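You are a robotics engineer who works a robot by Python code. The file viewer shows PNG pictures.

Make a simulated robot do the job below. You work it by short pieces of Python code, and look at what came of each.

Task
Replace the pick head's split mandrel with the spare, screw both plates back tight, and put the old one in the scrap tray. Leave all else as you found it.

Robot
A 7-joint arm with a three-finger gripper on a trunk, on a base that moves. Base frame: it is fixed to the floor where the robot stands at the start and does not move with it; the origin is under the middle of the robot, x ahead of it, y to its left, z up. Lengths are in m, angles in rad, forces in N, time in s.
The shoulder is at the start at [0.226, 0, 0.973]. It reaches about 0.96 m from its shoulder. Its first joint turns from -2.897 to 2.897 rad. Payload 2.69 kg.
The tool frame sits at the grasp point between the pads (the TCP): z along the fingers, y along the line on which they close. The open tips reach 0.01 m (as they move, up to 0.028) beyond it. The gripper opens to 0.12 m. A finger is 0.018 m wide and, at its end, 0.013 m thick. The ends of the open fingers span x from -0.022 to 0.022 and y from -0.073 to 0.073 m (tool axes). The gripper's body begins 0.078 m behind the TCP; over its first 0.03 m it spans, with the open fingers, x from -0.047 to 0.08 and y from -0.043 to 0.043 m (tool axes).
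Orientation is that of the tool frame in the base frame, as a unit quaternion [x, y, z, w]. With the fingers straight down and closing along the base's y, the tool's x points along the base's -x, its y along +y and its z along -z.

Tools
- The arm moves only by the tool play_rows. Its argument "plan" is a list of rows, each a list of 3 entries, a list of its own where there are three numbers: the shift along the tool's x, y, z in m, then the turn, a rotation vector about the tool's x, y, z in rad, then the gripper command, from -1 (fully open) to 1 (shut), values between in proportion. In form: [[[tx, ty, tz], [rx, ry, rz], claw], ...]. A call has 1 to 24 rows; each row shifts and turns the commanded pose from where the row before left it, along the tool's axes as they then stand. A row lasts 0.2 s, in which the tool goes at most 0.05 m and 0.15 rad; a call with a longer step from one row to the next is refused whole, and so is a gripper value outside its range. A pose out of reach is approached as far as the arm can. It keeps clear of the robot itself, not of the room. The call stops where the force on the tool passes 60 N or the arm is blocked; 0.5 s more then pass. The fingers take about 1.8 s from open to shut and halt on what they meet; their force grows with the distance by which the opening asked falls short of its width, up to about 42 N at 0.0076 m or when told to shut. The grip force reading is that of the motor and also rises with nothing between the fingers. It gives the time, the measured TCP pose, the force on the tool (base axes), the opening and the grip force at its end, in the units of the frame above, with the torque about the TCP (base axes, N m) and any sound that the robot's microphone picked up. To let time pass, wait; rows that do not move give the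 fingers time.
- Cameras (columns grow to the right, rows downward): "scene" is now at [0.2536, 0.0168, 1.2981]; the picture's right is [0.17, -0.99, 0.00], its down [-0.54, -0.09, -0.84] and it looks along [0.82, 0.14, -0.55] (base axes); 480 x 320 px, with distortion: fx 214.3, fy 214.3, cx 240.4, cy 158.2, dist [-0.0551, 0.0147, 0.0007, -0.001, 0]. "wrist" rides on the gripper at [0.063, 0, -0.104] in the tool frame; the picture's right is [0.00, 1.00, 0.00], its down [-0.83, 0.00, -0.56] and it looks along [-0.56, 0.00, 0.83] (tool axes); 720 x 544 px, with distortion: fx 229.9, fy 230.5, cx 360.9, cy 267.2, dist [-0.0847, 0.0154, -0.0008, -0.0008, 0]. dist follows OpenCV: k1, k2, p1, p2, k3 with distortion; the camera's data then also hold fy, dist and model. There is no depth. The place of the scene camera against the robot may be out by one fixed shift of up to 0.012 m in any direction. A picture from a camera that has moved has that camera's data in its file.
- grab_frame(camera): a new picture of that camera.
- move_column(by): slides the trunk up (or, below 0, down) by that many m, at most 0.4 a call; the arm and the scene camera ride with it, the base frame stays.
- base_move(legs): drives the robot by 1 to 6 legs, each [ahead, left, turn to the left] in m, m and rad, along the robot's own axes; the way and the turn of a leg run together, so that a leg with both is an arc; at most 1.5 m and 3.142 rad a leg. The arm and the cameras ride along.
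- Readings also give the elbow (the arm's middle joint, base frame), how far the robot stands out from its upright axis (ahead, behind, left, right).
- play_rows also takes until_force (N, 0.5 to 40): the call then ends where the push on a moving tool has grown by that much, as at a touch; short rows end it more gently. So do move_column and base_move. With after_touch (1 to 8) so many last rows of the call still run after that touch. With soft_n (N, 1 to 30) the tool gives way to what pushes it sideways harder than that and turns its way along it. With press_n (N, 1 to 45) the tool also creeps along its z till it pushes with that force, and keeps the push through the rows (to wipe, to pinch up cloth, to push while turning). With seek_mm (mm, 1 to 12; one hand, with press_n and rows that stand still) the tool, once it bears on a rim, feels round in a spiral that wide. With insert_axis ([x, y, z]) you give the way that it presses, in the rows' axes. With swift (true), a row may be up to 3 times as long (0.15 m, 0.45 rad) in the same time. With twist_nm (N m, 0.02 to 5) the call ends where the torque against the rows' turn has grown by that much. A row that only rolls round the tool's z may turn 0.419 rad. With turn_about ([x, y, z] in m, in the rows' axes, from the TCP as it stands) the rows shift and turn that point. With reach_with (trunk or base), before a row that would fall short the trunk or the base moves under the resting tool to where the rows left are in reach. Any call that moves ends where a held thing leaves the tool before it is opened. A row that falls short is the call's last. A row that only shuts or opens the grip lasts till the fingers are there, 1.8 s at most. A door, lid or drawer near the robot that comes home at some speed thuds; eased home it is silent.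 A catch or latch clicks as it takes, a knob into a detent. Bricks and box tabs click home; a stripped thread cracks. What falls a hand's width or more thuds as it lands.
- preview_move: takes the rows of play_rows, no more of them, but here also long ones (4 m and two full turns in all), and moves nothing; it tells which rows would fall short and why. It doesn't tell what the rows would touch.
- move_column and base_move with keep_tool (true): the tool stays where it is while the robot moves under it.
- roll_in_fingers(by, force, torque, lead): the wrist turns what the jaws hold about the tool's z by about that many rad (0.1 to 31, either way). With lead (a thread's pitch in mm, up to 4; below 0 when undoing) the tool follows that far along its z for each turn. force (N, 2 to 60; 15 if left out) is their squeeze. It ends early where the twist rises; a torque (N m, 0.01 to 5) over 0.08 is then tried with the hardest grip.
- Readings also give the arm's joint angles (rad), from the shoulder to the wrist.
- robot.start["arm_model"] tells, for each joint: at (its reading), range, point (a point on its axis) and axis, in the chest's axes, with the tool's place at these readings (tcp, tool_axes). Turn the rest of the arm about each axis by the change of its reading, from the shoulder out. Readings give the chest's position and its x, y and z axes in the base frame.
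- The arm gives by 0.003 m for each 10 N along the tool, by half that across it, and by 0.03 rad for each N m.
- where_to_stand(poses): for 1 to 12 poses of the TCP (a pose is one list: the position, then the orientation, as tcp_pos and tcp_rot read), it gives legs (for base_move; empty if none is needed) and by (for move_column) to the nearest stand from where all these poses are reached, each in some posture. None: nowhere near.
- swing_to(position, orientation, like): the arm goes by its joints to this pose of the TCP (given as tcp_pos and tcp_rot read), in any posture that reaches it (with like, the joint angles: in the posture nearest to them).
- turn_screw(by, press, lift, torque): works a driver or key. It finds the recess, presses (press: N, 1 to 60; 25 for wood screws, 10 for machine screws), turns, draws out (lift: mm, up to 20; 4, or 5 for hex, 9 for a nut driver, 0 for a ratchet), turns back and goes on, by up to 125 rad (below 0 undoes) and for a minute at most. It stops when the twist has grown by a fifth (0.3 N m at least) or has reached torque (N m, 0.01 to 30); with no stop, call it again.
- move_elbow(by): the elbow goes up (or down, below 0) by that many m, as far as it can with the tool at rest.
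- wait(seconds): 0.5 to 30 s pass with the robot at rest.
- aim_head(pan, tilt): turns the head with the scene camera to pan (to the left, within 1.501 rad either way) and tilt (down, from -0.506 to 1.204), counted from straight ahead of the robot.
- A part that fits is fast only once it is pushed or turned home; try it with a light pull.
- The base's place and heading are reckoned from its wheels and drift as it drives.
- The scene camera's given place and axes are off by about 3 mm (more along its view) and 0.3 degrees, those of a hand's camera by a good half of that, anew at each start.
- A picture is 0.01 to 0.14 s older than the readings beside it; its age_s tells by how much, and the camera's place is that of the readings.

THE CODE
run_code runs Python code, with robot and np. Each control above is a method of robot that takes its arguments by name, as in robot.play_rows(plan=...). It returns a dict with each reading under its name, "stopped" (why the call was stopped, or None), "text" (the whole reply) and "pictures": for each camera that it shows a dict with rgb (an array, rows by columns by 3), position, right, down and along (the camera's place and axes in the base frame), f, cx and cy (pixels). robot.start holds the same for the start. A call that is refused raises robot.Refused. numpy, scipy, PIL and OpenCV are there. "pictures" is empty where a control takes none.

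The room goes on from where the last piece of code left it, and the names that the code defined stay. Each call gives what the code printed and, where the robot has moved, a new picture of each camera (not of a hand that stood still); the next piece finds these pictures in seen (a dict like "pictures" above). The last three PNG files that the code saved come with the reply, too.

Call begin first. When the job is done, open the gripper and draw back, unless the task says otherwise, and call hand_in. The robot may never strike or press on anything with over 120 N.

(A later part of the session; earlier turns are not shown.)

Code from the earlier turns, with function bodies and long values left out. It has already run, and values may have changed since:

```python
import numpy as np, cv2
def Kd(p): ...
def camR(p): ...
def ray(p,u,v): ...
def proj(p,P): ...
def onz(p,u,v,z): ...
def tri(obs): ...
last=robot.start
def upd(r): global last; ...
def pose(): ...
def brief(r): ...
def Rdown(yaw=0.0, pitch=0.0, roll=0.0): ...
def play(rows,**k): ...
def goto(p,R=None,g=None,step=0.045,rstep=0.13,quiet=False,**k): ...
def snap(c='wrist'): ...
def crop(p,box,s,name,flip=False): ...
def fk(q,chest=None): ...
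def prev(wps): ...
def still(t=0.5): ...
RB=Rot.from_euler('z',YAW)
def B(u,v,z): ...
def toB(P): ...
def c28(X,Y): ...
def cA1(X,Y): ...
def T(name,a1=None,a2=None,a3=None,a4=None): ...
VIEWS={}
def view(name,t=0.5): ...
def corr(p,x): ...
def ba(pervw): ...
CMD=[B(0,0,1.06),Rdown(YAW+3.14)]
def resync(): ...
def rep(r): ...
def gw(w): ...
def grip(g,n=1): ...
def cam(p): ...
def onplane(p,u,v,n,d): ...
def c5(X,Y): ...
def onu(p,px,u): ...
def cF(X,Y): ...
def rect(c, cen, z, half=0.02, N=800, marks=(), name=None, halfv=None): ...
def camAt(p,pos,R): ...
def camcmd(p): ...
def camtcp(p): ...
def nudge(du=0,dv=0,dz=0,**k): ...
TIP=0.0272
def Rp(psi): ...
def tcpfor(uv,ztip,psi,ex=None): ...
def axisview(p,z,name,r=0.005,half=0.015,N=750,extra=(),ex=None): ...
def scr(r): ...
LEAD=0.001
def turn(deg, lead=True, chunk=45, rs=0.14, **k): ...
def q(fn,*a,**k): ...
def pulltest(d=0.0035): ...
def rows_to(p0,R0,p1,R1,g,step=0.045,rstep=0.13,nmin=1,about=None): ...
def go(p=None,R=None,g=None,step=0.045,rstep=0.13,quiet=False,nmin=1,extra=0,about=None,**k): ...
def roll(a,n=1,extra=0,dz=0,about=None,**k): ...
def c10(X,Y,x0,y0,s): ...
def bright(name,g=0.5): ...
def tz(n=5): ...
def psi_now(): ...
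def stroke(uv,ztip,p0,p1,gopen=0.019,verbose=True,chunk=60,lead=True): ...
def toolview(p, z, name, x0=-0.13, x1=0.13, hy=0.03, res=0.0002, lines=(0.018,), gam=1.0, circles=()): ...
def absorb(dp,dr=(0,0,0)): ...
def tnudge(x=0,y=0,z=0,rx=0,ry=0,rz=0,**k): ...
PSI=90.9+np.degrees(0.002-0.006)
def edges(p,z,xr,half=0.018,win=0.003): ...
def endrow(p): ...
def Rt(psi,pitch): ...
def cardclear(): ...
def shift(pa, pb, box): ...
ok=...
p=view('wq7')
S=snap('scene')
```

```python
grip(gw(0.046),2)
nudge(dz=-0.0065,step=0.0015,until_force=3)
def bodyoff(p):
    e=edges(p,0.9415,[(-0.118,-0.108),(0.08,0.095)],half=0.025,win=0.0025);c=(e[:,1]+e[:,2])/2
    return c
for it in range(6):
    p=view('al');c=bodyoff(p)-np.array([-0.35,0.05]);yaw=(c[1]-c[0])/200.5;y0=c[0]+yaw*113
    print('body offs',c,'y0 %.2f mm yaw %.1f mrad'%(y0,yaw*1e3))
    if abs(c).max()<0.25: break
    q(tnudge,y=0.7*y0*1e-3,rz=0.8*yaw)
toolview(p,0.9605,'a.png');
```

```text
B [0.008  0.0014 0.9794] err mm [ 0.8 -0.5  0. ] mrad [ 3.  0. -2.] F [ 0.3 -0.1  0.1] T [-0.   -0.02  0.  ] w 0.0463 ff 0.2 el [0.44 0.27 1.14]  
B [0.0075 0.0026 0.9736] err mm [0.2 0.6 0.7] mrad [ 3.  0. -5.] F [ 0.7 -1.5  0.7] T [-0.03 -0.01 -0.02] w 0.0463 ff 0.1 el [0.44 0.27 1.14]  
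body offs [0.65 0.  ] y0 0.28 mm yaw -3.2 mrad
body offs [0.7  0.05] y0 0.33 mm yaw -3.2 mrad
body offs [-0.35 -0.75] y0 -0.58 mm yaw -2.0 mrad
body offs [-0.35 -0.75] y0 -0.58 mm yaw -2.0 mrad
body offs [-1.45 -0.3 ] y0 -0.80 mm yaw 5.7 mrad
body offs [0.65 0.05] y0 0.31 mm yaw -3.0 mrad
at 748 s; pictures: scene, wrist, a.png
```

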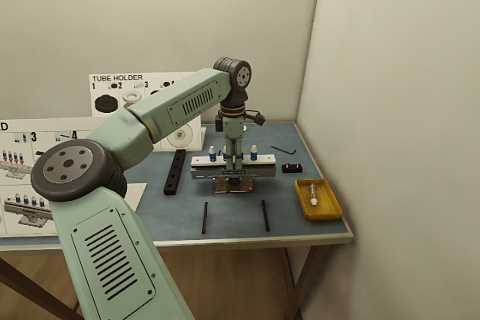

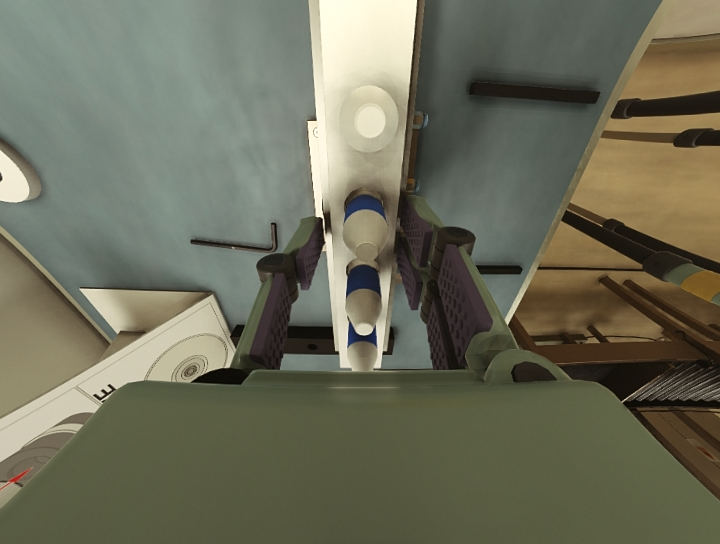

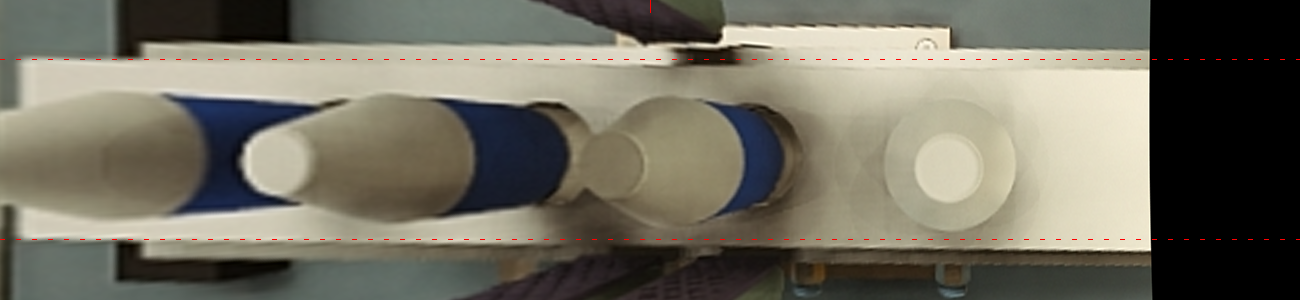

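```python
def plateoff(p):
    e=edges(p,0.9605,[(-0.122,-0.114),(0.08,0.095)],half=0.018,win=0.0032);return e,(e[:,2]-18.05)
for it in range(14):
    p=view('al');e,c=plateoff(p);c=c-np.array([-1.1,-0.1]);yaw=(c[1]-c[0])/205.5;y0=c[0]+yaw*118
    print(e[:,1:].ravel(),'offs',c,'y0 %.2f mm yaw %.1f mrad'%(y0,yaw*1e3))
    if abs(c).max()<0.3: break
    q(tnudge,y=0.6*y0*1e-3,rz=0.7*yaw)
toolview(p,0.9605,'a.png');
```

```text
[-18.25  17.75 -20.05  20.05] offs [0.8 2.1] y0 1.55 mm yaw 6.3 mrad
[-19.15  16.75 -20.85  19.15] offs [-0.2  1.2] y0 0.60 mm yaw 6.8 mrad
[-19.05  16.65 -18.75  17.05] offs [-0.3 -0.9] y0 -0.64 mm yaw -2.9 mrad
[-19.05  16.65 -18.65  17.05] offs [-0.3 -0.9] y0 -0.64 mm yaw -2.9 mrad
[-18.15  17.85 -21.15  18.35] offs [0.9 0.4] y0 0.61 mm yaw -2.4 mrad
[-18.05  17.85 -21.15  18.25] offs [0.9 0.3] y0 0.56 mm yaw -2.9 mrad
[-19.05  16.85 -20.65  19.05] offs [-0.1  1.1] y0 0.59 mm yaw 5.8 mrad
[-20.05  15.85 -17.85  18.05] offs [-1.1  0.1] y0 -0.41 mm yaw 5.8 mrad
[-19.05  16.85 -18.65  17.25] offs [-0.1 -0.7] y0 -0.44 mm yaw -2.9 mrad
[-18.05  17.85 -21.15  18.25] offs [0.9 0.3] y0 0.56 mm yaw -2.9 mrad
[-19.15  16.85 -18.75  17.35] offs [-0.1 -0.6] y0 -0.39 mm yaw -2.4 mrad
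[-19.15  16.85 -18.75  17.35] offs [-0.1 -0.6] y0 -0.39 mm yaw -2.4 mrad
[-19.05  16.75 -20.55  18.95] offs [-0.2  1. ] y0 0.49 mm yaw 5.8 mrad
[-19.25  16.85 -18.85  17.15] offs [-0.1 -0.8] y0 -0.50 mm yaw -3.4 mrad
at 761 s; pictures: scene, wrist, a.png
```

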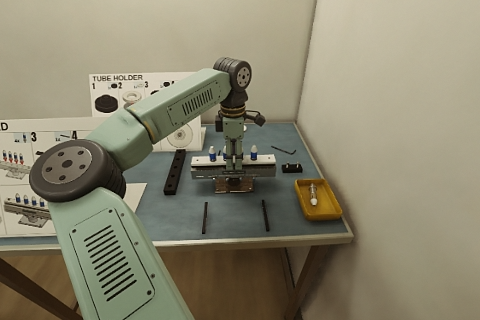

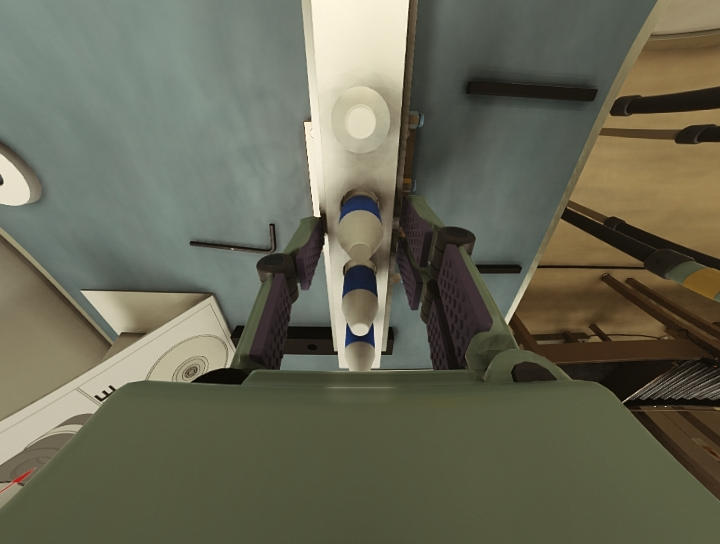

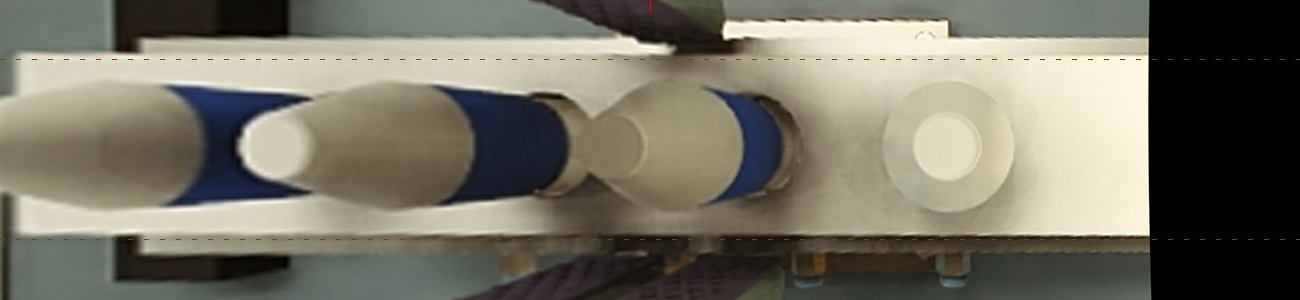

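```python
rng=np.random.default_rng(1);base=CMD[0].copy();good=False
for it in range(30):
    p=view('al');e,c=plateoff(p);c=c-np.array([-1.1,-0.1]);yaw=(c[1]-c[0])/205.5;y0=c[0]+yaw*118
    print('offs',c,end=' | ')
    if abs(c).max()<(0.36 if it<20 else 0.56): good=True;break
    b=toB(CMD[0]);xv=(b[1]-toB(base)[1])-rng.uniform(-0.004,0.004)
    q(tnudge,x=xv,y=0.5*y0*1e-3,rz=0.5*yaw)
rep(last);toolview(p,0.9605,'a.png')
if good:
    grip(gw(0.040));grip(gw(0.032),2);rep(still());p=view('al2');print(plateoff(p)[0]);toolview(p,0.9605,'b.png')
    grip(gw(0.046),2)
```

```text
offs [-0.2 -0.8] | offs [-1.1 -0. ] | offs [ 0.4 -0.2] | offs [ 0.1 -0.5] | offs [0.8 0.3] | offs [-0.4  0.8] | offs [0.6 0.1] | offs [0.7 0.2] | offs [0.7 0.1] | offs [-0.4  0.8] | offs [-0.6 -1.2] | offs [-0.3 -0.9] | offs [0.7 0.1] | offs [-0.5  0.7] | offs [ 0.4 -0.2] | offs [-0.2 -0.7] | offs [-0.  -0.5] | offs [-1.   0.3] | offs [-1.   0.3] | offs [ 0.1 -0.5] | offs [ 0.1 -0.5] | B [ 0.0078 -0.001   0.974 ] err mm [ 0.1 -1.   1.1] mrad [ 3.  0. -2.] F [0.4 0.2 0. ] T [0.   0.   0.03] w 0.0463 ff 0.1 el [0.44 0.27 1.14]  
B [ 0.0078 -0.001   0.974 ] err mm [ 0.1 -1.   1.1] mrad [ 3.  0. -2.] F [-0.2  0.  -0.2] T [ 0.01 -0.02 -0.04] w 0.0403 ff 0.8 el [0.44 0.27 1.14]  
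B [ 0.0078 -0.001   0.974 ] err mm [ 0.1 -1.   1.1] mrad [ 3.  0. -2.] F [ 0.2  0.1 -0. ] T [-0.02  0.04  0.  ] w 0.036 ff 21.0 el [0.44 0.27 1.14]  
B [ 0.0078 -0.001   0.974 ] err mm [ 0.1 -1.   1.1] mrad [ 3.  0. -2.] F [ 0.1 -0.1  0.3] T [-0.04  0.02  0.04] w 0.036 ff 20.5 el [0.44 0.27 1.14]  
[[ -0.12 -18.25  17.75]
 [  0.09 -17.85  18.15]]
B [ 0.0078 -0.001   0.974 ] err mm [ 0.1 -1.   1.1] mrad [ 3.  0. -2.] F [-0.   0.3  0.1] T [-0.   -0.02 -0.03] w 0.0454 ff 0.5 el [0.44 0.27 1.14]
at 785 s; pictures: scene, wrist, a.png, b.png
```

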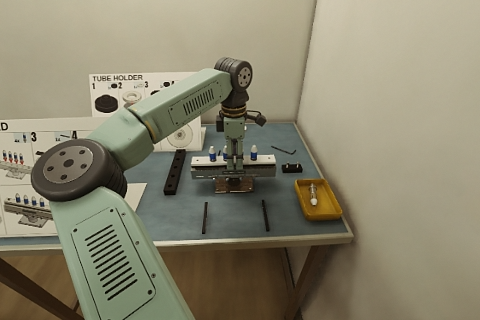

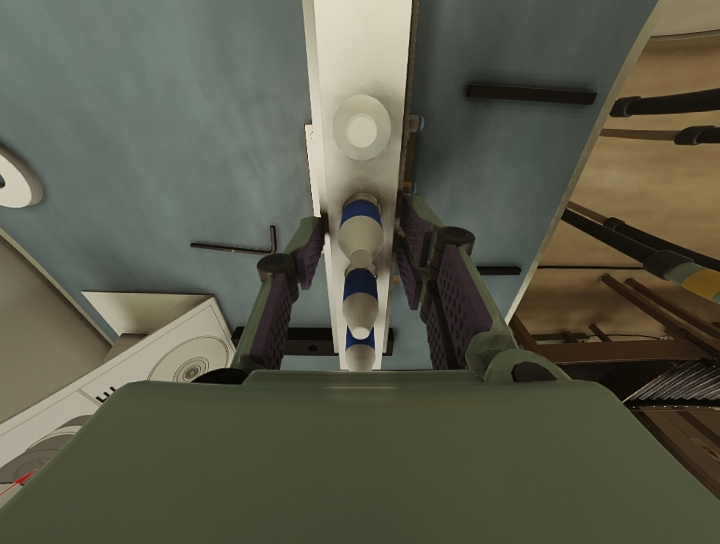

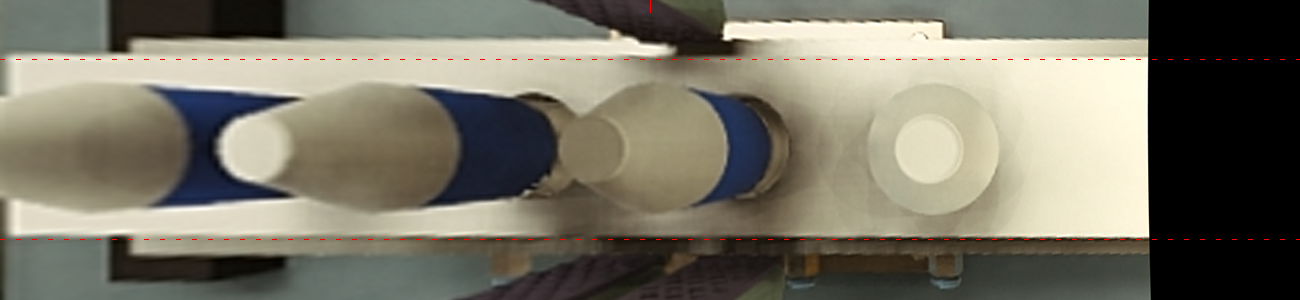

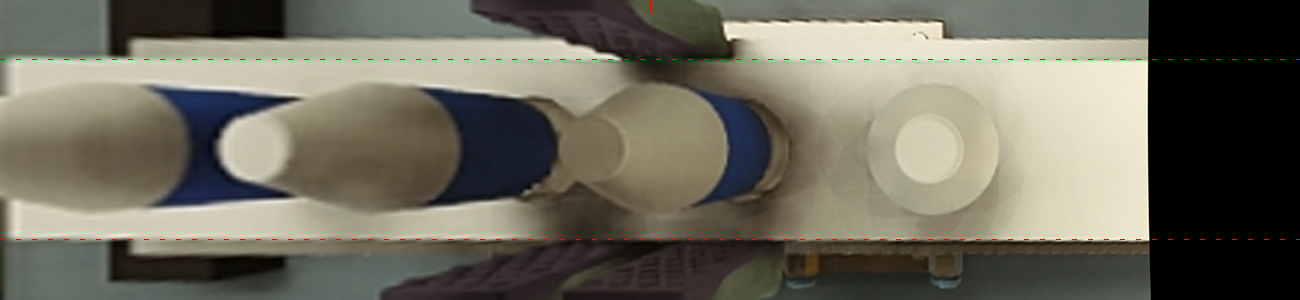

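```python
nudge(dz=0.015,step=0.003)
go(np.r_[CMD[0][:2],1.045],step=0.015)
go(B(0.0095,-0.0445,1.042),Rp(PSI),step=0.02)
p=view('h2');rect(camtcp(p),(0.0097,-0.105),0.9605,half=0.012,N=600,name='a.png');print(toB(camtcp(p)['position']))
go(B(0.0062,0.172,1.042),Rp(PSI),step=0.03);cardclear()
p=view('h3');rect(camtcp(p),(0.0062,0.111),0.9605,half=0.012,N=600,name='b.png');print(toB(camtcp(p)['position']))
go(B(0.02,-0.02,1.06),Rp(180),g=gw(0.02))
go(tcpfor((0.04,-0.16),1.03,270),Rp(270))
go(tcpfor((0.0666,-0.2186),0.915,270),Rp(270),step=0.02)
p=view('pk1');scr(last);axisview(p,0.897,'c.png');bright('c.png',.7)
```

```text
B [0.0075 0.0015 0.9889] err mm [-0.2  1.5  1. ] mrad [ 3.  0. -2.] F [-0.2  0.6  0.5] T [ 0.01  0.03 -0.05] w 0.0454 ff 0.0 el [0.44 0.27 1.15]  
B [0.0071 0.0009 1.0465] err mm [-0.5  0.8  1.5] mrad [ 3.  0. -2.] F [ 0.4 -0.5  0.5] T [-0.03 -0.03 -0.02] w 0.0454 ff 0.1 el [0.45 0.25 1.17]  
B [ 0.01   -0.0457  1.0435] err mm [ 0.5 -1.2  1.5] mrad [5. 1. 1.] F [-0.2  0.6 -0.5] T [0.07 0.04 0.  ] w 0.0454 ff 0.1 el [0.47 0.23 1.18]  
[ 0.0115 -0.1058  1.1475]
B [0.0086 0.173  1.0422] err mm [2.4 1.1 0.2] mrad [-2.  4. -2.] F [-0.3  0.4  0.2] T [ 0.01 -0.   -0.01] w 0.0454 ff 0.1 el [0.38 0.3  1.16]  
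axis-card distance 0.148 elbow [-0.3228  0.2635  1.1612]
[0.0098 0.1113 1.1464]
B [ 0.0186 -0.0194  1.0604] err mm [-1.4  0.5  0.4] mrad [-4.  1.  2.] F [0.1 1.  0.4] T [0. 0. 0.] w 0.0196 ff 0.0 el [0.45 0.23 1.21]  
B [ 0.0408 -0.1655  1.0577] err mm [0.7 1.  0.5] mrad [-1.  2.  3.] F [ 0.9  0.2 -0.1] T [0.03 0.04 0.  ] w 0.0196 ff 0.0 el [0.52 0.12 1.2 ]  
B [ 0.067  -0.2254  0.9414] err mm [ 0.3 -0.3 -0.8] mrad [ 1.  3. -3.] F [-0.   0.9  0. ] T [-0.01  0.01  0.05] w 0.0196 ff 0.0 el [0.56 0.1  1.15]  
tip [ 0.067  -0.2187  0.9146] psi 270 F [ 0.1 -0.1  0.4] Tz 0.021 w 0.0196 ff 0.1  
axis at [ 0.0669 -0.2187  0.897 ] mm/px 0.04
at 799 s; pictures: scene, wrist, a.png, b.png, c.png
```

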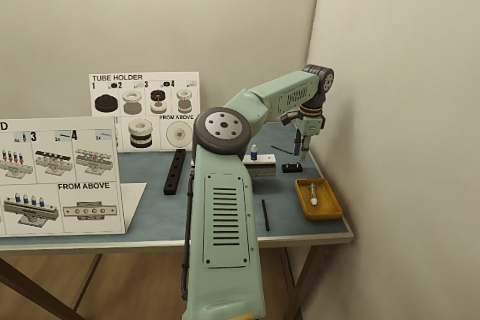

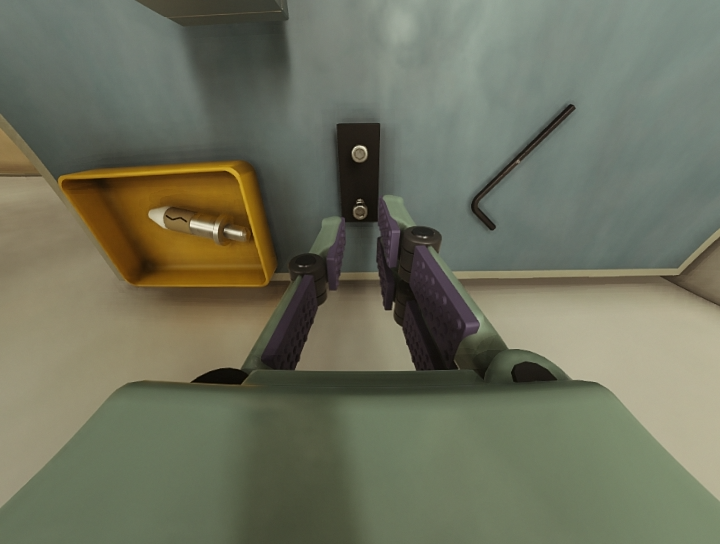

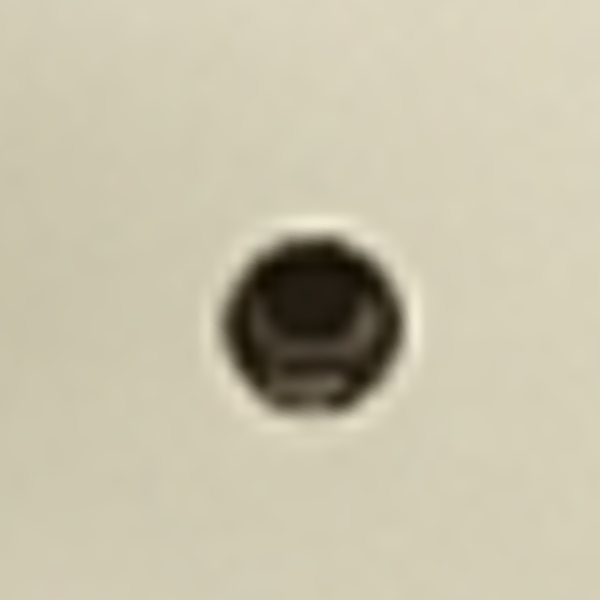

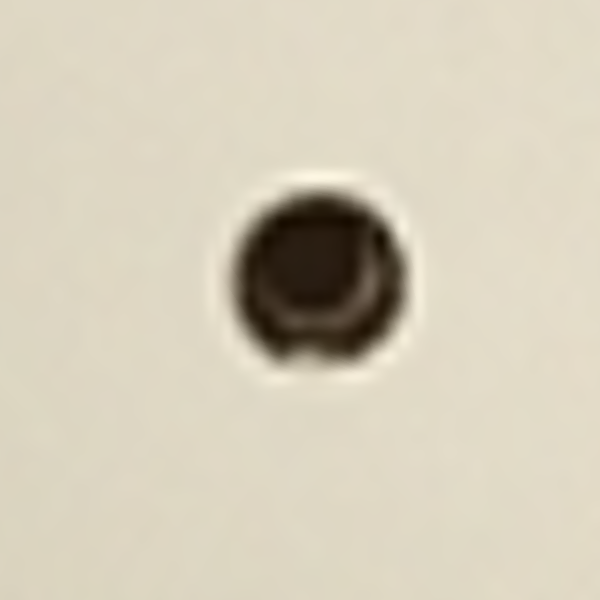

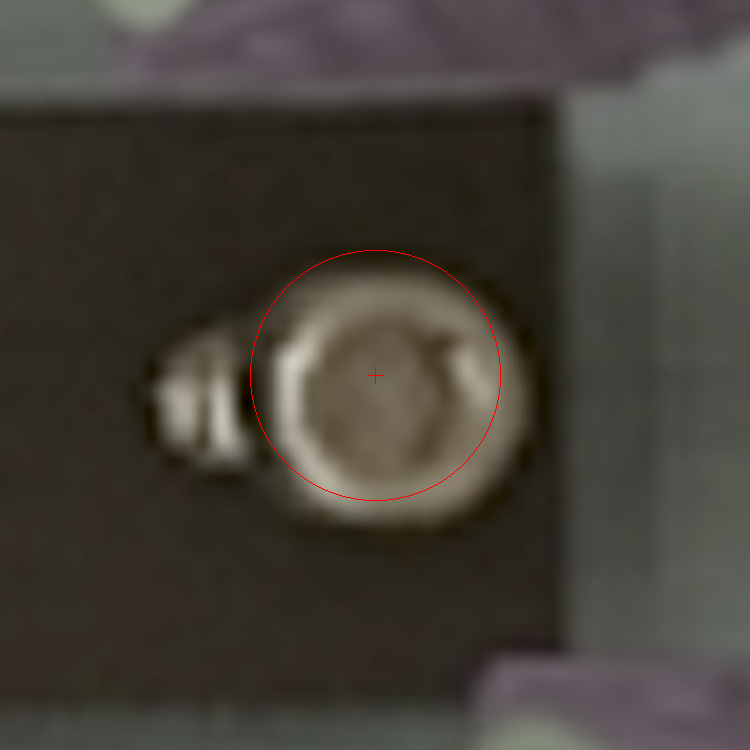

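```python
nudge(-0.0009,-0.0006,0)
r=go(np.r_[CMD[0][:2],0.8865+TIP],step=0.004,until_force=3)
p=view('pk2');scr(last);axisview(p,0.897,'a.png');bright('a.png',.7)
print(shift(VIEWS['bh1f'],p,(350,212,372,238)))
```

```text
B [ 0.0663 -0.2248  0.9417] err mm [ 0.6  0.8 -0.5] mrad [-1.  2. -3.] F [-0.1  0.   0.8] T [-0.01  0.02 -0.03] w 0.0196 ff 0.0 el [0.55 0.09 1.15]  
B [ 0.0656 -0.225   0.9134] err mm [-0.1  0.7 -0.3] mrad [-1.  2. -3.] F [-0.1  1.1  0.2] T [-0.05 -0.03  0.01] w 0.0196 ff 0.2 el [0.56 0.1  1.14]  
tip [ 0.0655 -0.2185  0.886 ] psi 270 F [-0.2 -0.1 -0.4] Tz 0.012 w 0.0196 ff 0.0  
axis at [ 0.0655 -0.2185  0.897 ] mm/px 0.04
(np.float64(1.375), np.float64(1.0), 0.96)
at 802 s; pictures: scene, wrist, a.png
```

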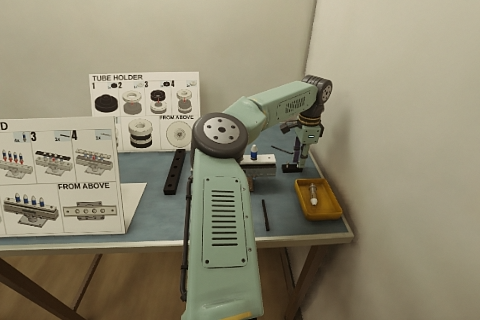

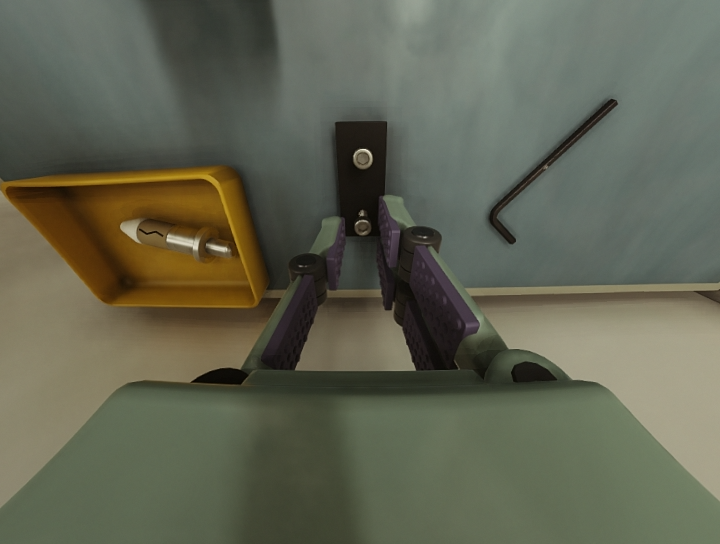

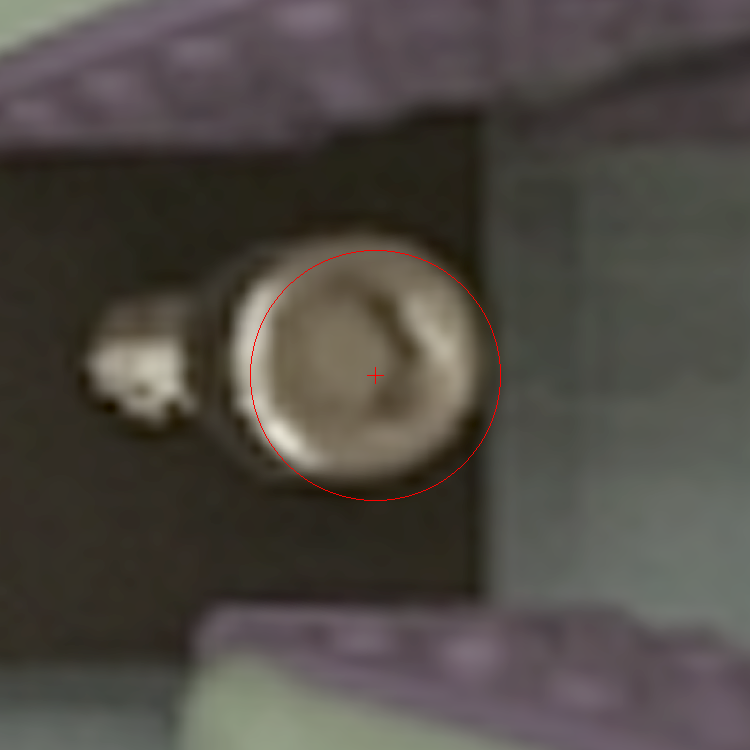

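```python
nudge(0.0005,0.0006,0)
p=view('pk3');axisview(p,0.897,'a.png');bright('a.png',.7)
grip(gw(0.002),2);scr(still())
assert last['width']>0.008
for i in range(4):
    r=nudge(dz=0.005,step=0.002,extra=2)
    assert np.linalg.norm(r['mean force'])<5 and r['width']>0.008
go(tcpfor((0.0666,-0.2186),1.0,270),Rp(270),step=0.02)
go(tcpfor((0.03,-0.10),1.045,225),Rp(225),step=0.02)
go(tcpfor((0.0064,0.111),1.045,180),Rp(180),step=0.02)
go(tcpfor((0.0064,0.111),0.992,180),Rp(180),step=0.01)
p=view('iL1');scr(last);axisview(p,0.9605,'b.png',r=0.0036);crop(p,(320,165,405,250),10,'c.png')
```

```text
B [ 0.0667 -0.225   0.9134] err mm [ 0.5  0.1 -0.3] mrad [-1.  2. -3.] F [ 0.1 -0.1 -0.3] T [-0.02  0.02  0.01] w 0.0196 ff 0.1 el [0.56 0.1  1.14]  
axis at [ 0.0666 -0.2185  0.897 ] mm/px 0.04
B [ 0.0666 -0.225   0.9132] err mm [ 0.4  0.1 -0.5] mrad [-1.  2. -3.] F [0.2 0.1 0.1] T [0.01 0.02 0.  ] w 0.0097 ff 41.7 el [0.56 0.1  1.14]  
tip [ 0.0666 -0.2185  0.886 ] psi 270 F [-0.4  0.2 -0.1] Tz 0.006 w 0.0097 ff 41.6  
B [ 0.0676 -0.224   0.9199] err mm [1.4 1.1 1.2] mrad [-1.  2. -3.] F [ 0.1  0.3 -0.1] T [-0.03  0.02  0.01] w 0.0097 ff 41.8 el [0.56 0.1  1.14]  
B [ 0.0661 -0.225   0.9246] err mm [-0.1  0.1  0.9] mrad [-1.  2. -3.] F [0.2 0.2 0. ] T [ 0.01  0.04 -0.02] w 0.0097 ff 42.0 el [0.56 0.1  1.14]  
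B [ 0.0675 -0.2251  0.93  ] err mm [1.3 0.  1.3] mrad [-1.  2. -3.] F [-0.3 -0.1  0.2] T [-0.02 -0.01 -0.02] w 0.0097 ff 41.4 el [0.55 0.1  1.14]  
B [ 0.0674 -0.225   0.9345] err mm [1.2 0.1 0.8] mrad [-1.  2. -3.] F [ 0.1 -0.3 -0. ] T [0.02 0.02 0.01] w 0.0097 ff 42.4 el [0.56 0.1  1.15]  
B [ 0.0667 -0.2253  1.0273] err mm [ 0.1 -0.2  0.1] mrad [-1.  2. -5.] F [ 0.9 -0.2 -0.4] T [0.02 0.01 0.  ] w 0.0097 ff 42.1 el [0.55 0.07 1.18]  
B [ 0.0267 -0.1028  1.0734] err mm [1.3 1.9 1.2] mrad [ 3.  3. -7.] F [0.1 0.4 0.4] T [-0.04  0.02 -0.02] w 0.0097 ff 41.4 el [0.49 0.18 1.21]  
B [0.0023 0.1089 1.0728] err mm [ 2.4 -2.1  0.6] mrad [-2.  6. -2.] F [ 0.3  0.4 -0.1] T [ 0.01  0.05 -0.03] w 0.0097 ff 42.0 el [0.4  0.28 1.18]  
B [0.0014 0.1125 1.0195] err mm [1.4 1.5 0.3] mrad [ 2.  5. -2.] F [ 0.3 -0.2  0. ] T [ 0.   -0.04 -0.01] w 0.0097 ff 42.4 el [0.39 0.3  1.15]  
tip [0.0078 0.1124 0.9927] psi 180 F [-0.   0.2 -0.2] Tz -0.021 w 0.0097 ff 42.3  
axis at [0.0076 0.1125 0.9605] mm/px 0.04
at 817 s; pictures: scene, wrist, a.png, b.png, c.png
```

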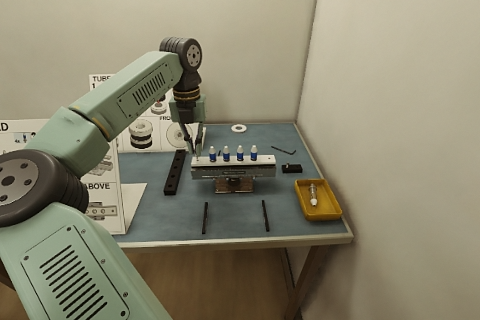

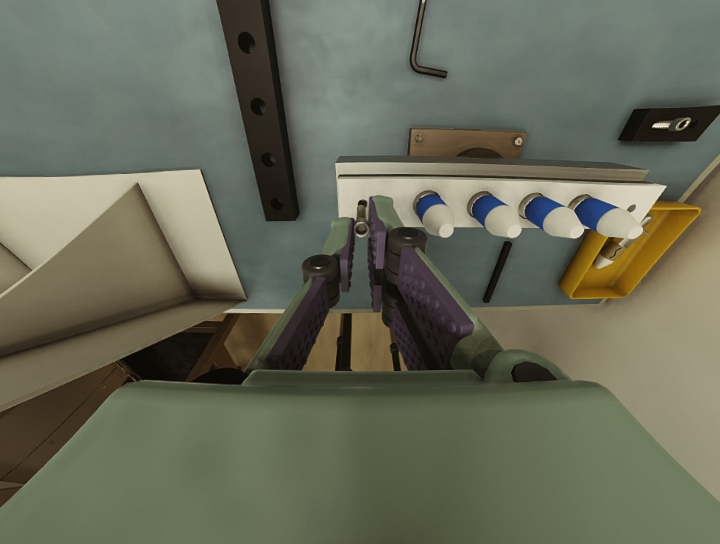

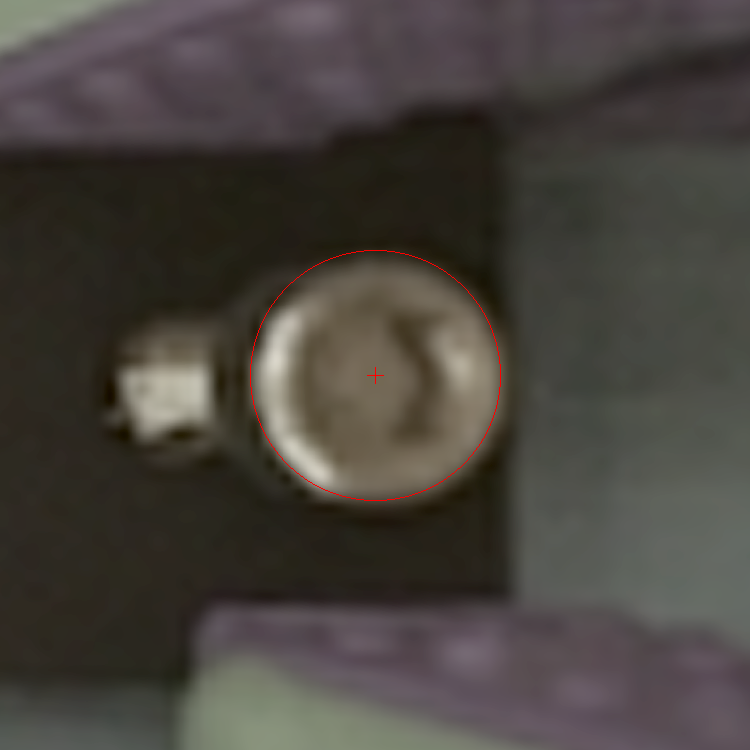

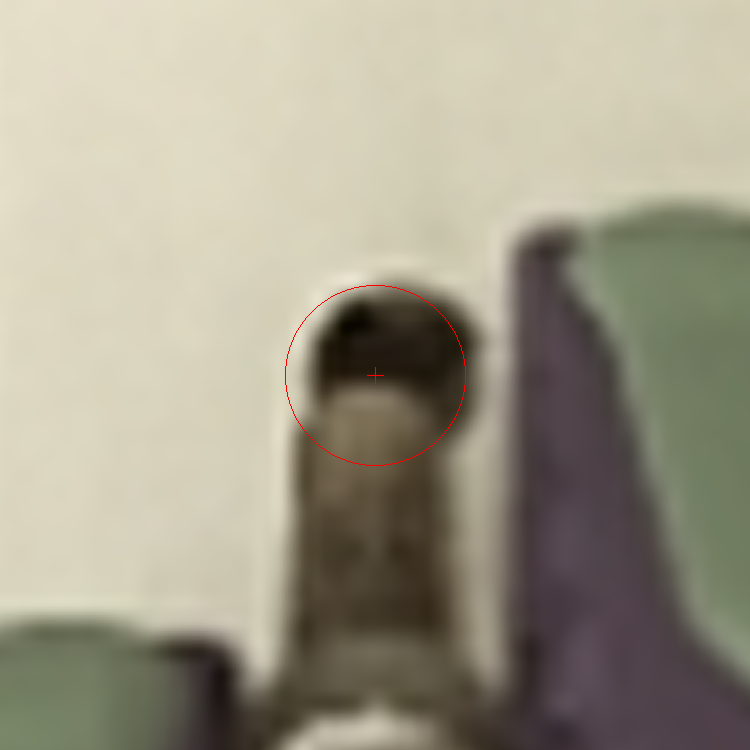

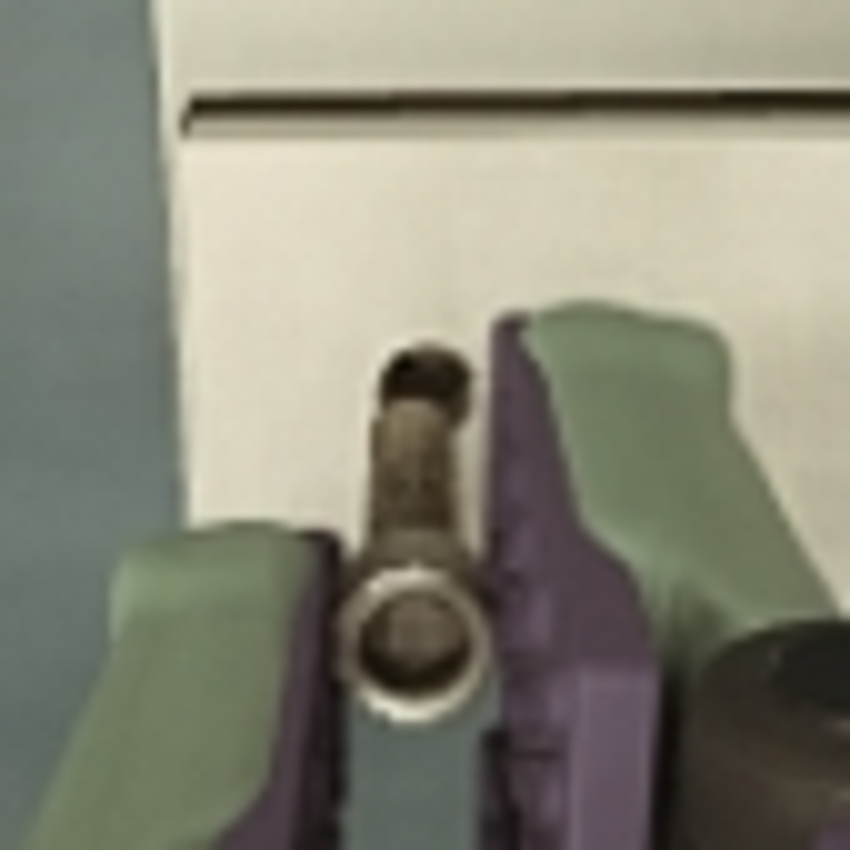

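```python
nudge(0,-0.0008,-0.0085,step=0.003,until_force=2.5)
p=view('iL2');scr(last);axisview(p,0.9605,'b.png',r=0.0036)
```

```text
B [0.0008 0.1117 1.0103] err mm [ 0.9  1.5 -0.4] mrad [ 0.  6. -0.] F [ 0.6 -0.2 -0.6] T [-0.03 -0.03  0.01] w 0.0097 ff 41.6 el [0.39 0.3  1.15]  
tip [0.0071 0.1116 0.9832] psi 180 F [ 0.2  0.1 -0.5] Tz 0.019 w 0.0097 ff 41.4  
axis at [0.007  0.1117 0.9605] mm/px 0.04
at 819 s; pictures: scene, wrist, b.png
```

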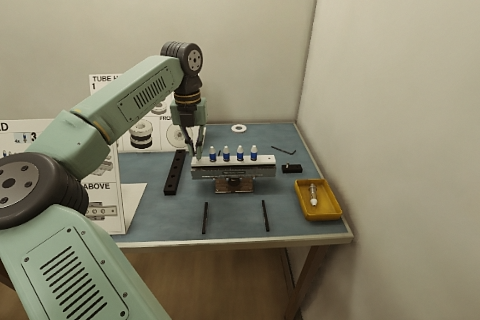

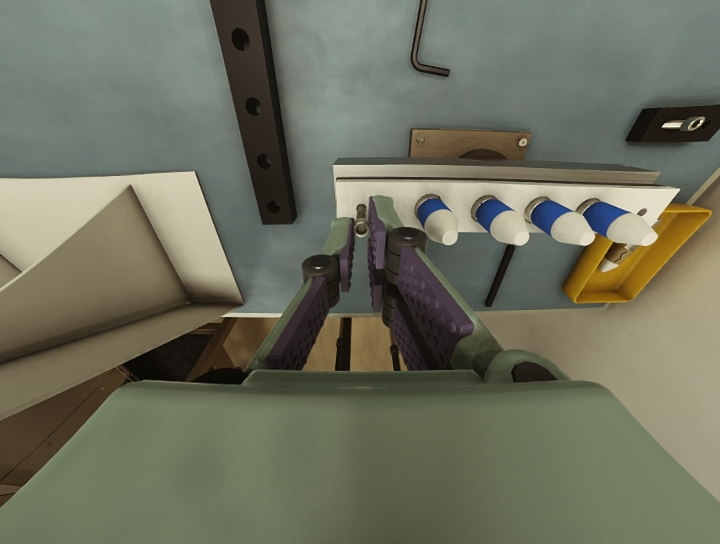

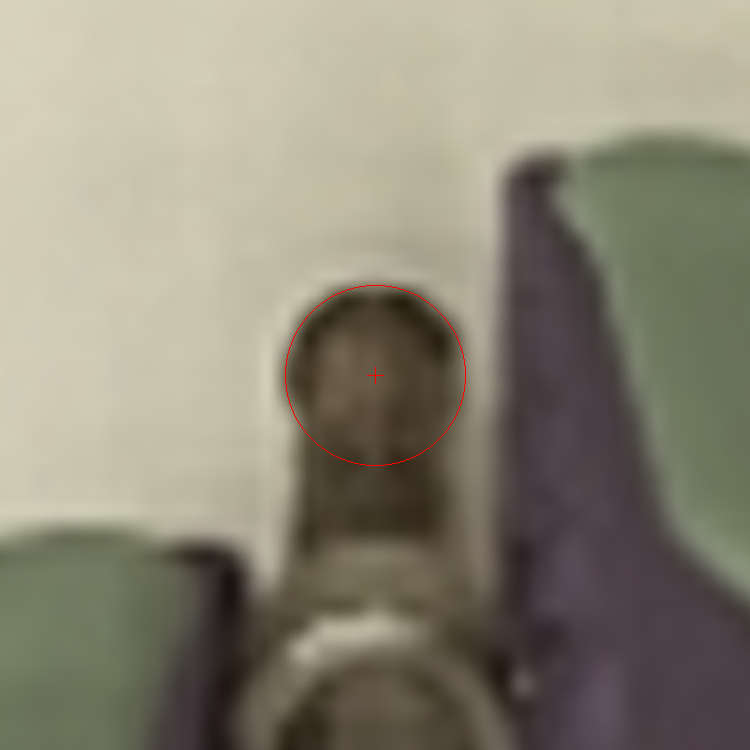

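```python
nudge(0.0002,0)
r=go(np.r_[CMD[0][:2],0.972+TIP],step=0.001,until_force=3);scr(still())
if not r['stopped']:
    r=go(np.r_[CMD[0][:2],0.959+TIP],step=0.001,until_force=3);scr(still())
p=view('iL3');axisview(p,0.9718,'b.png');bright('b.png',.7)
```

```text
B [0.0008 0.1116 1.0104] err mm [ 0.7  1.4 -0.3] mrad [ 0.  6. -0.] F [ 0.1  0.6 -0.1] T [ 0.01 -0.   -0.04] w 0.0097 ff 42.4 el [0.39 0.3  1.15]  
B [0.0014 0.11   0.9994] err mm [ 1.3 -0.3  0.2] mrad [ 0.  6. -0.] F [0.9 0.3 0.1] T [-0.02  0.01 -0.02] w 0.0097 ff 41.8 el [0.39 0.31 1.14]  
tip [0.0078 0.11   0.9723] psi 180 F [-0.4  0.1  0.3] Tz 0.024 w 0.0097 ff 42.1  
B [0.0005 0.1111 0.9882] err mm [0.4 0.9 0. ] mrad [ 0.  6. -0.] F [-0.3  0.8  0.6] T [ 0.02 -0.04 -0.01] w 0.0097 ff 42.0 el [0.39 0.31 1.14] stopped in row 14: the force on the tool changed by as much as was asked; the commanded pose now lies on the row's line, as far along as the tool got 
tip [0.0069 0.1111 0.961 ] psi 180 F [0.6 0.4 0.5] Tz -0.005 w 0.0097 ff 42.0  
axis at [0.0069 0.1111 0.9718] mm/px 0.04
at 827 s; pictures: scene, wrist, b.png
```

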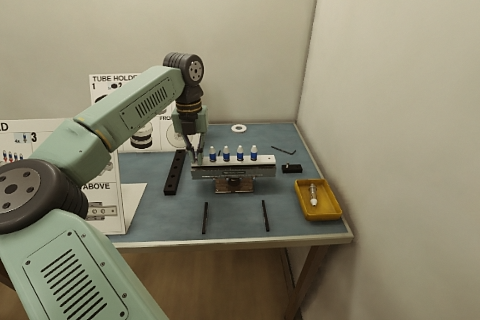

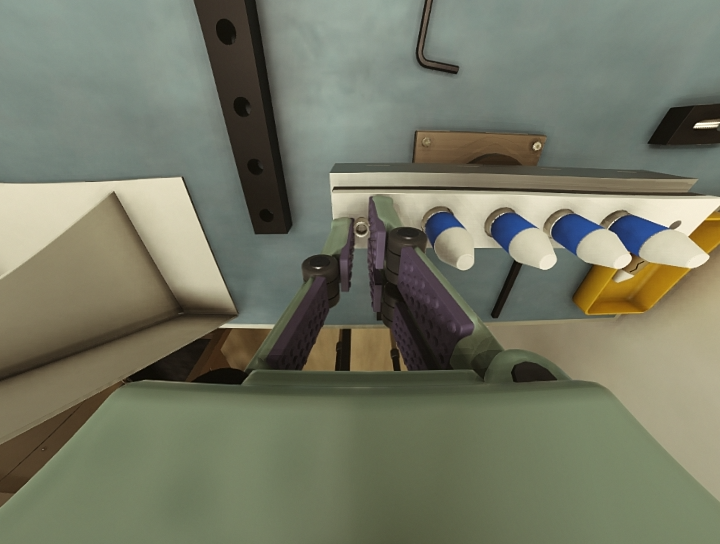

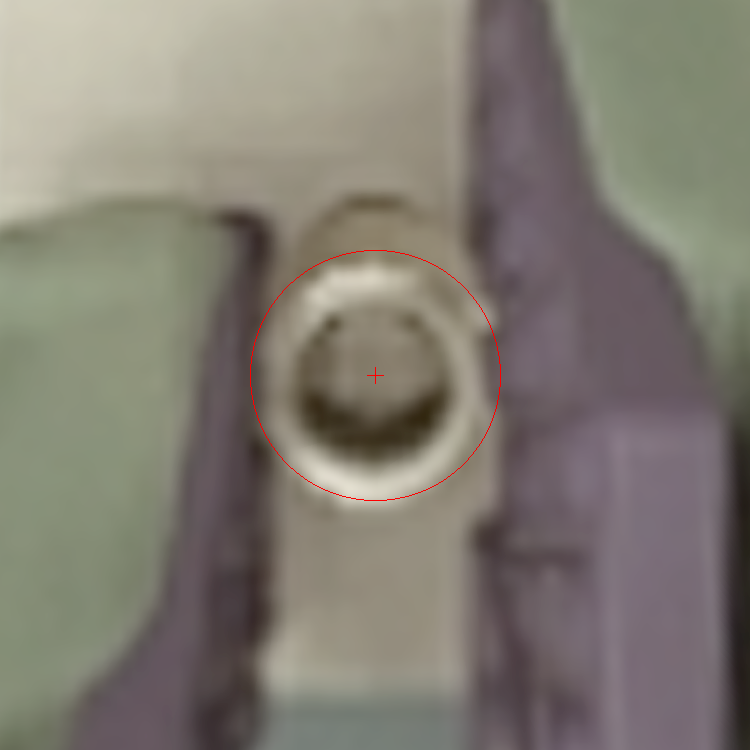

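```python
SL=(0.0060,0.1105)
def stroke_in(uv,ztip,p0,p1,press=0.0012,chunk=60,gopen=0.019,tmax=0.12):
    q(grip,gw(gopen),1)
    d=p0-psi_now()
    if abs(d)>1: q(turn,d,lead=False,chunk=150)
    q(go,tcpfor(uv,ztip,p0),Rp(p0),step=0.004)
    r=q(grip,gw(0.002),2);w0=r['width'];assert 0.0075<w0<0.012,('grip width',w0)
    if press: r=q(nudge,dz=-press)
    f0=RB.inv().apply(r['contact_force']).round(0)
    outs=[];m=int(np.ceil(abs(p1-p0)/chunk))
    for i in range(m):
        r=q(turn,(p1-p0)/m,chunk=150)[-1];outs.append(r)
        if r['stopped'] or np.linalg.norm(r['contact_force'])>14 or r['width']<0.007:
            scr(r);raise RuntimeError('guard')
        if r['tz']>tmax: break
    print('z %.4f/%.4f'%(ztip,outs[-1]['tcp_pos'][2]-TIP),'w',w0,[o['width'] for o in outs],'F0',f0,'F',[RB.inv().apply(o['contact_force']).round(0).tolist() for o in outs],'Tz',[float(round(o['tz'],2)) for o in outs])
    return outs
tin=0
for i in range(2):
    stroke_in(SL,0.9645,180,0,press=0.0018);tin+=0.5
nudge(dz=0.0018,quiet=True);pulltest(0.003)
q(grip,gw(0.019));q(turn,180,lead=False,chunk=150)
p=view('iL4');scr(last);axisview(p,0.9718-tin*LEAD,'b.png');bright('b.png',.7)
```

```text
z 0.9645/0.9648 w 0.0089 [0.0089, 0.0089, 0.0089] F0 [ 1. -1.  4.] F [[-0.0, 0.0, 7.0], [-2.0, 1.0, 6.0], [-2.0, -1.0, 6.0]] Tz [-0.02, 0.02, 0.02]
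z 0.9645/0.9635 w 0.01 [0.01, 0.01, 0.01] F0 [-3. -0.  3.] F [[-1.0, 2.0, 4.0], [-1.0, 2.0, 4.0], [-2.0, 1.0, 5.0]] Tz [0.02, -0.02, 0.02]
   pull Fz -5.3 tip z 0.9636
tip [0.0075 0.1104 0.9638] psi 180 F [-0.1  0.1 -0.1] Tz 0.029 w 0.0191 ff 0.1  
axis at [0.0075 0.1104 0.9708] mm/px 0.04
at 859 s; pictures: scene, wrist, b.png
```

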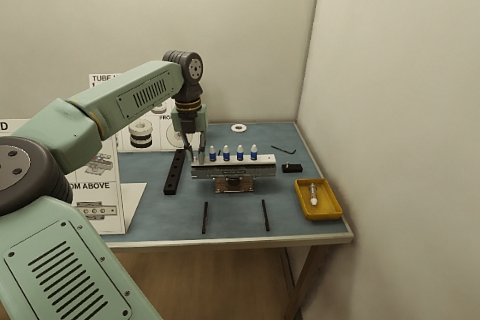

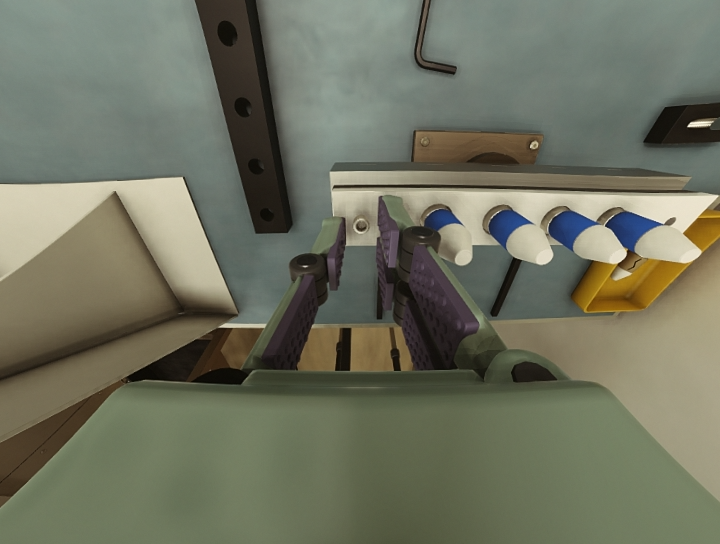

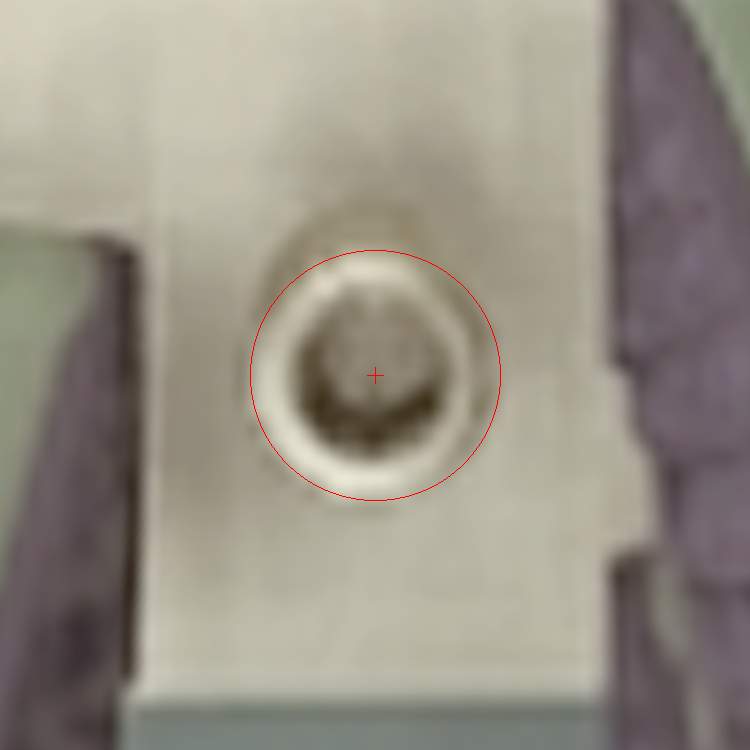

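```python
for i in range(2):
    stroke_in(SL,0.9635,180,0,press=0.0008);tin+=0.5
TIN_L=tin
q(grip,gw(0.02));nudge(dz=0.012,step=0.004)
go(tcpfor(SL,1.03,90),Rp(90),step=0.015,rstep=0.14) if False else None
go(tcpfor(SL,1.035,0),Rp(0),step=0.02)
go(tcpfor((0.02,0.0),1.04,140),Rp(140))
go(tcpfor((0.04,-0.14),1.03,270),Rp(270))
go(tcpfor((0.0660,-0.1822),0.915,270),Rp(270),step=0.02)
p=view('pk4');scr(last);axisview(p,0.897,'c.png');bright('c.png',.7)
```

```text
z 0.9635/0.9631 w 0.0088 [0.0088, 0.0088, 0.0088] F0 [-0. -0.  2.] F [[1.0, -0.0, 3.0], [-6.0, -0.0, 4.0], [-2.0, 2.0, 5.0]] Tz [0.01, 0.02, 0.03]
z 0.9635/0.9636 w 0.0089 [0.0089, 0.0089, 0.0089] F0 [1. 3. 2.] F [[1.0, 1.0, 2.0], [-3.0, 0.0, 4.0], [-2.0, 1.0, 4.0]] Tz [0.05, 0.03, 0.04]
B [0.0132 0.1108 1.0017] err mm [0.7 0.2 0.4] mrad [-0.  2. -5.] F [-0.5 -0.9  1.3] T [-0.01 -0.01 -0.01] w 0.0194 ff 0.0 el [0.4  0.3  1.13]  
B [0.0143 0.1106 1.0628] err mm [1.9 0.1 0.6] mrad [-0.  2. -4.] F [ 0.5 -0.  -1. ] T [-0.   -0.02 -0.02] w 0.0194 ff 0.1 el [0.41 0.28 1.17]  
B [0.0162 0.0049 1.0678] err mm [1.2 0.7 0.6] mrad [ 1.  3. -4.] F [-0.6  0.1 -0.5] T [ 0.   -0.03 -0.03] w 0.0194 ff 0.1 el [0.44 0.24 1.2 ]  
B [ 0.0392 -0.146   1.0562] err mm [-0.8  0.6 -1. ] mrad [ 0.  5. -6.] F [0.9 0.  0.7] T [ 0.    0.   -0.06] w 0.0194 ff 0.1 el [0.51 0.14 1.21]  
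B [ 0.0646 -0.1887  0.9414] err mm [-1.4 -0.1 -0.8] mrad [ 3.  5. -6.] F [-0.2 -0.7  0.7] T [ 0.02 -0.06  0.01] w 0.0194 ff 0.1 el [0.54 0.12 1.16]  
tip [ 0.0643 -0.182   0.9139] psi 270 F [-0.3  0.1  0.1] Tz -0.002 w 0.0194 ff 0.1  
axis at [ 0.0643 -0.182   0.897 ] mm/px 0.04
at 896 s; pictures: scene, wrist, c.png
```

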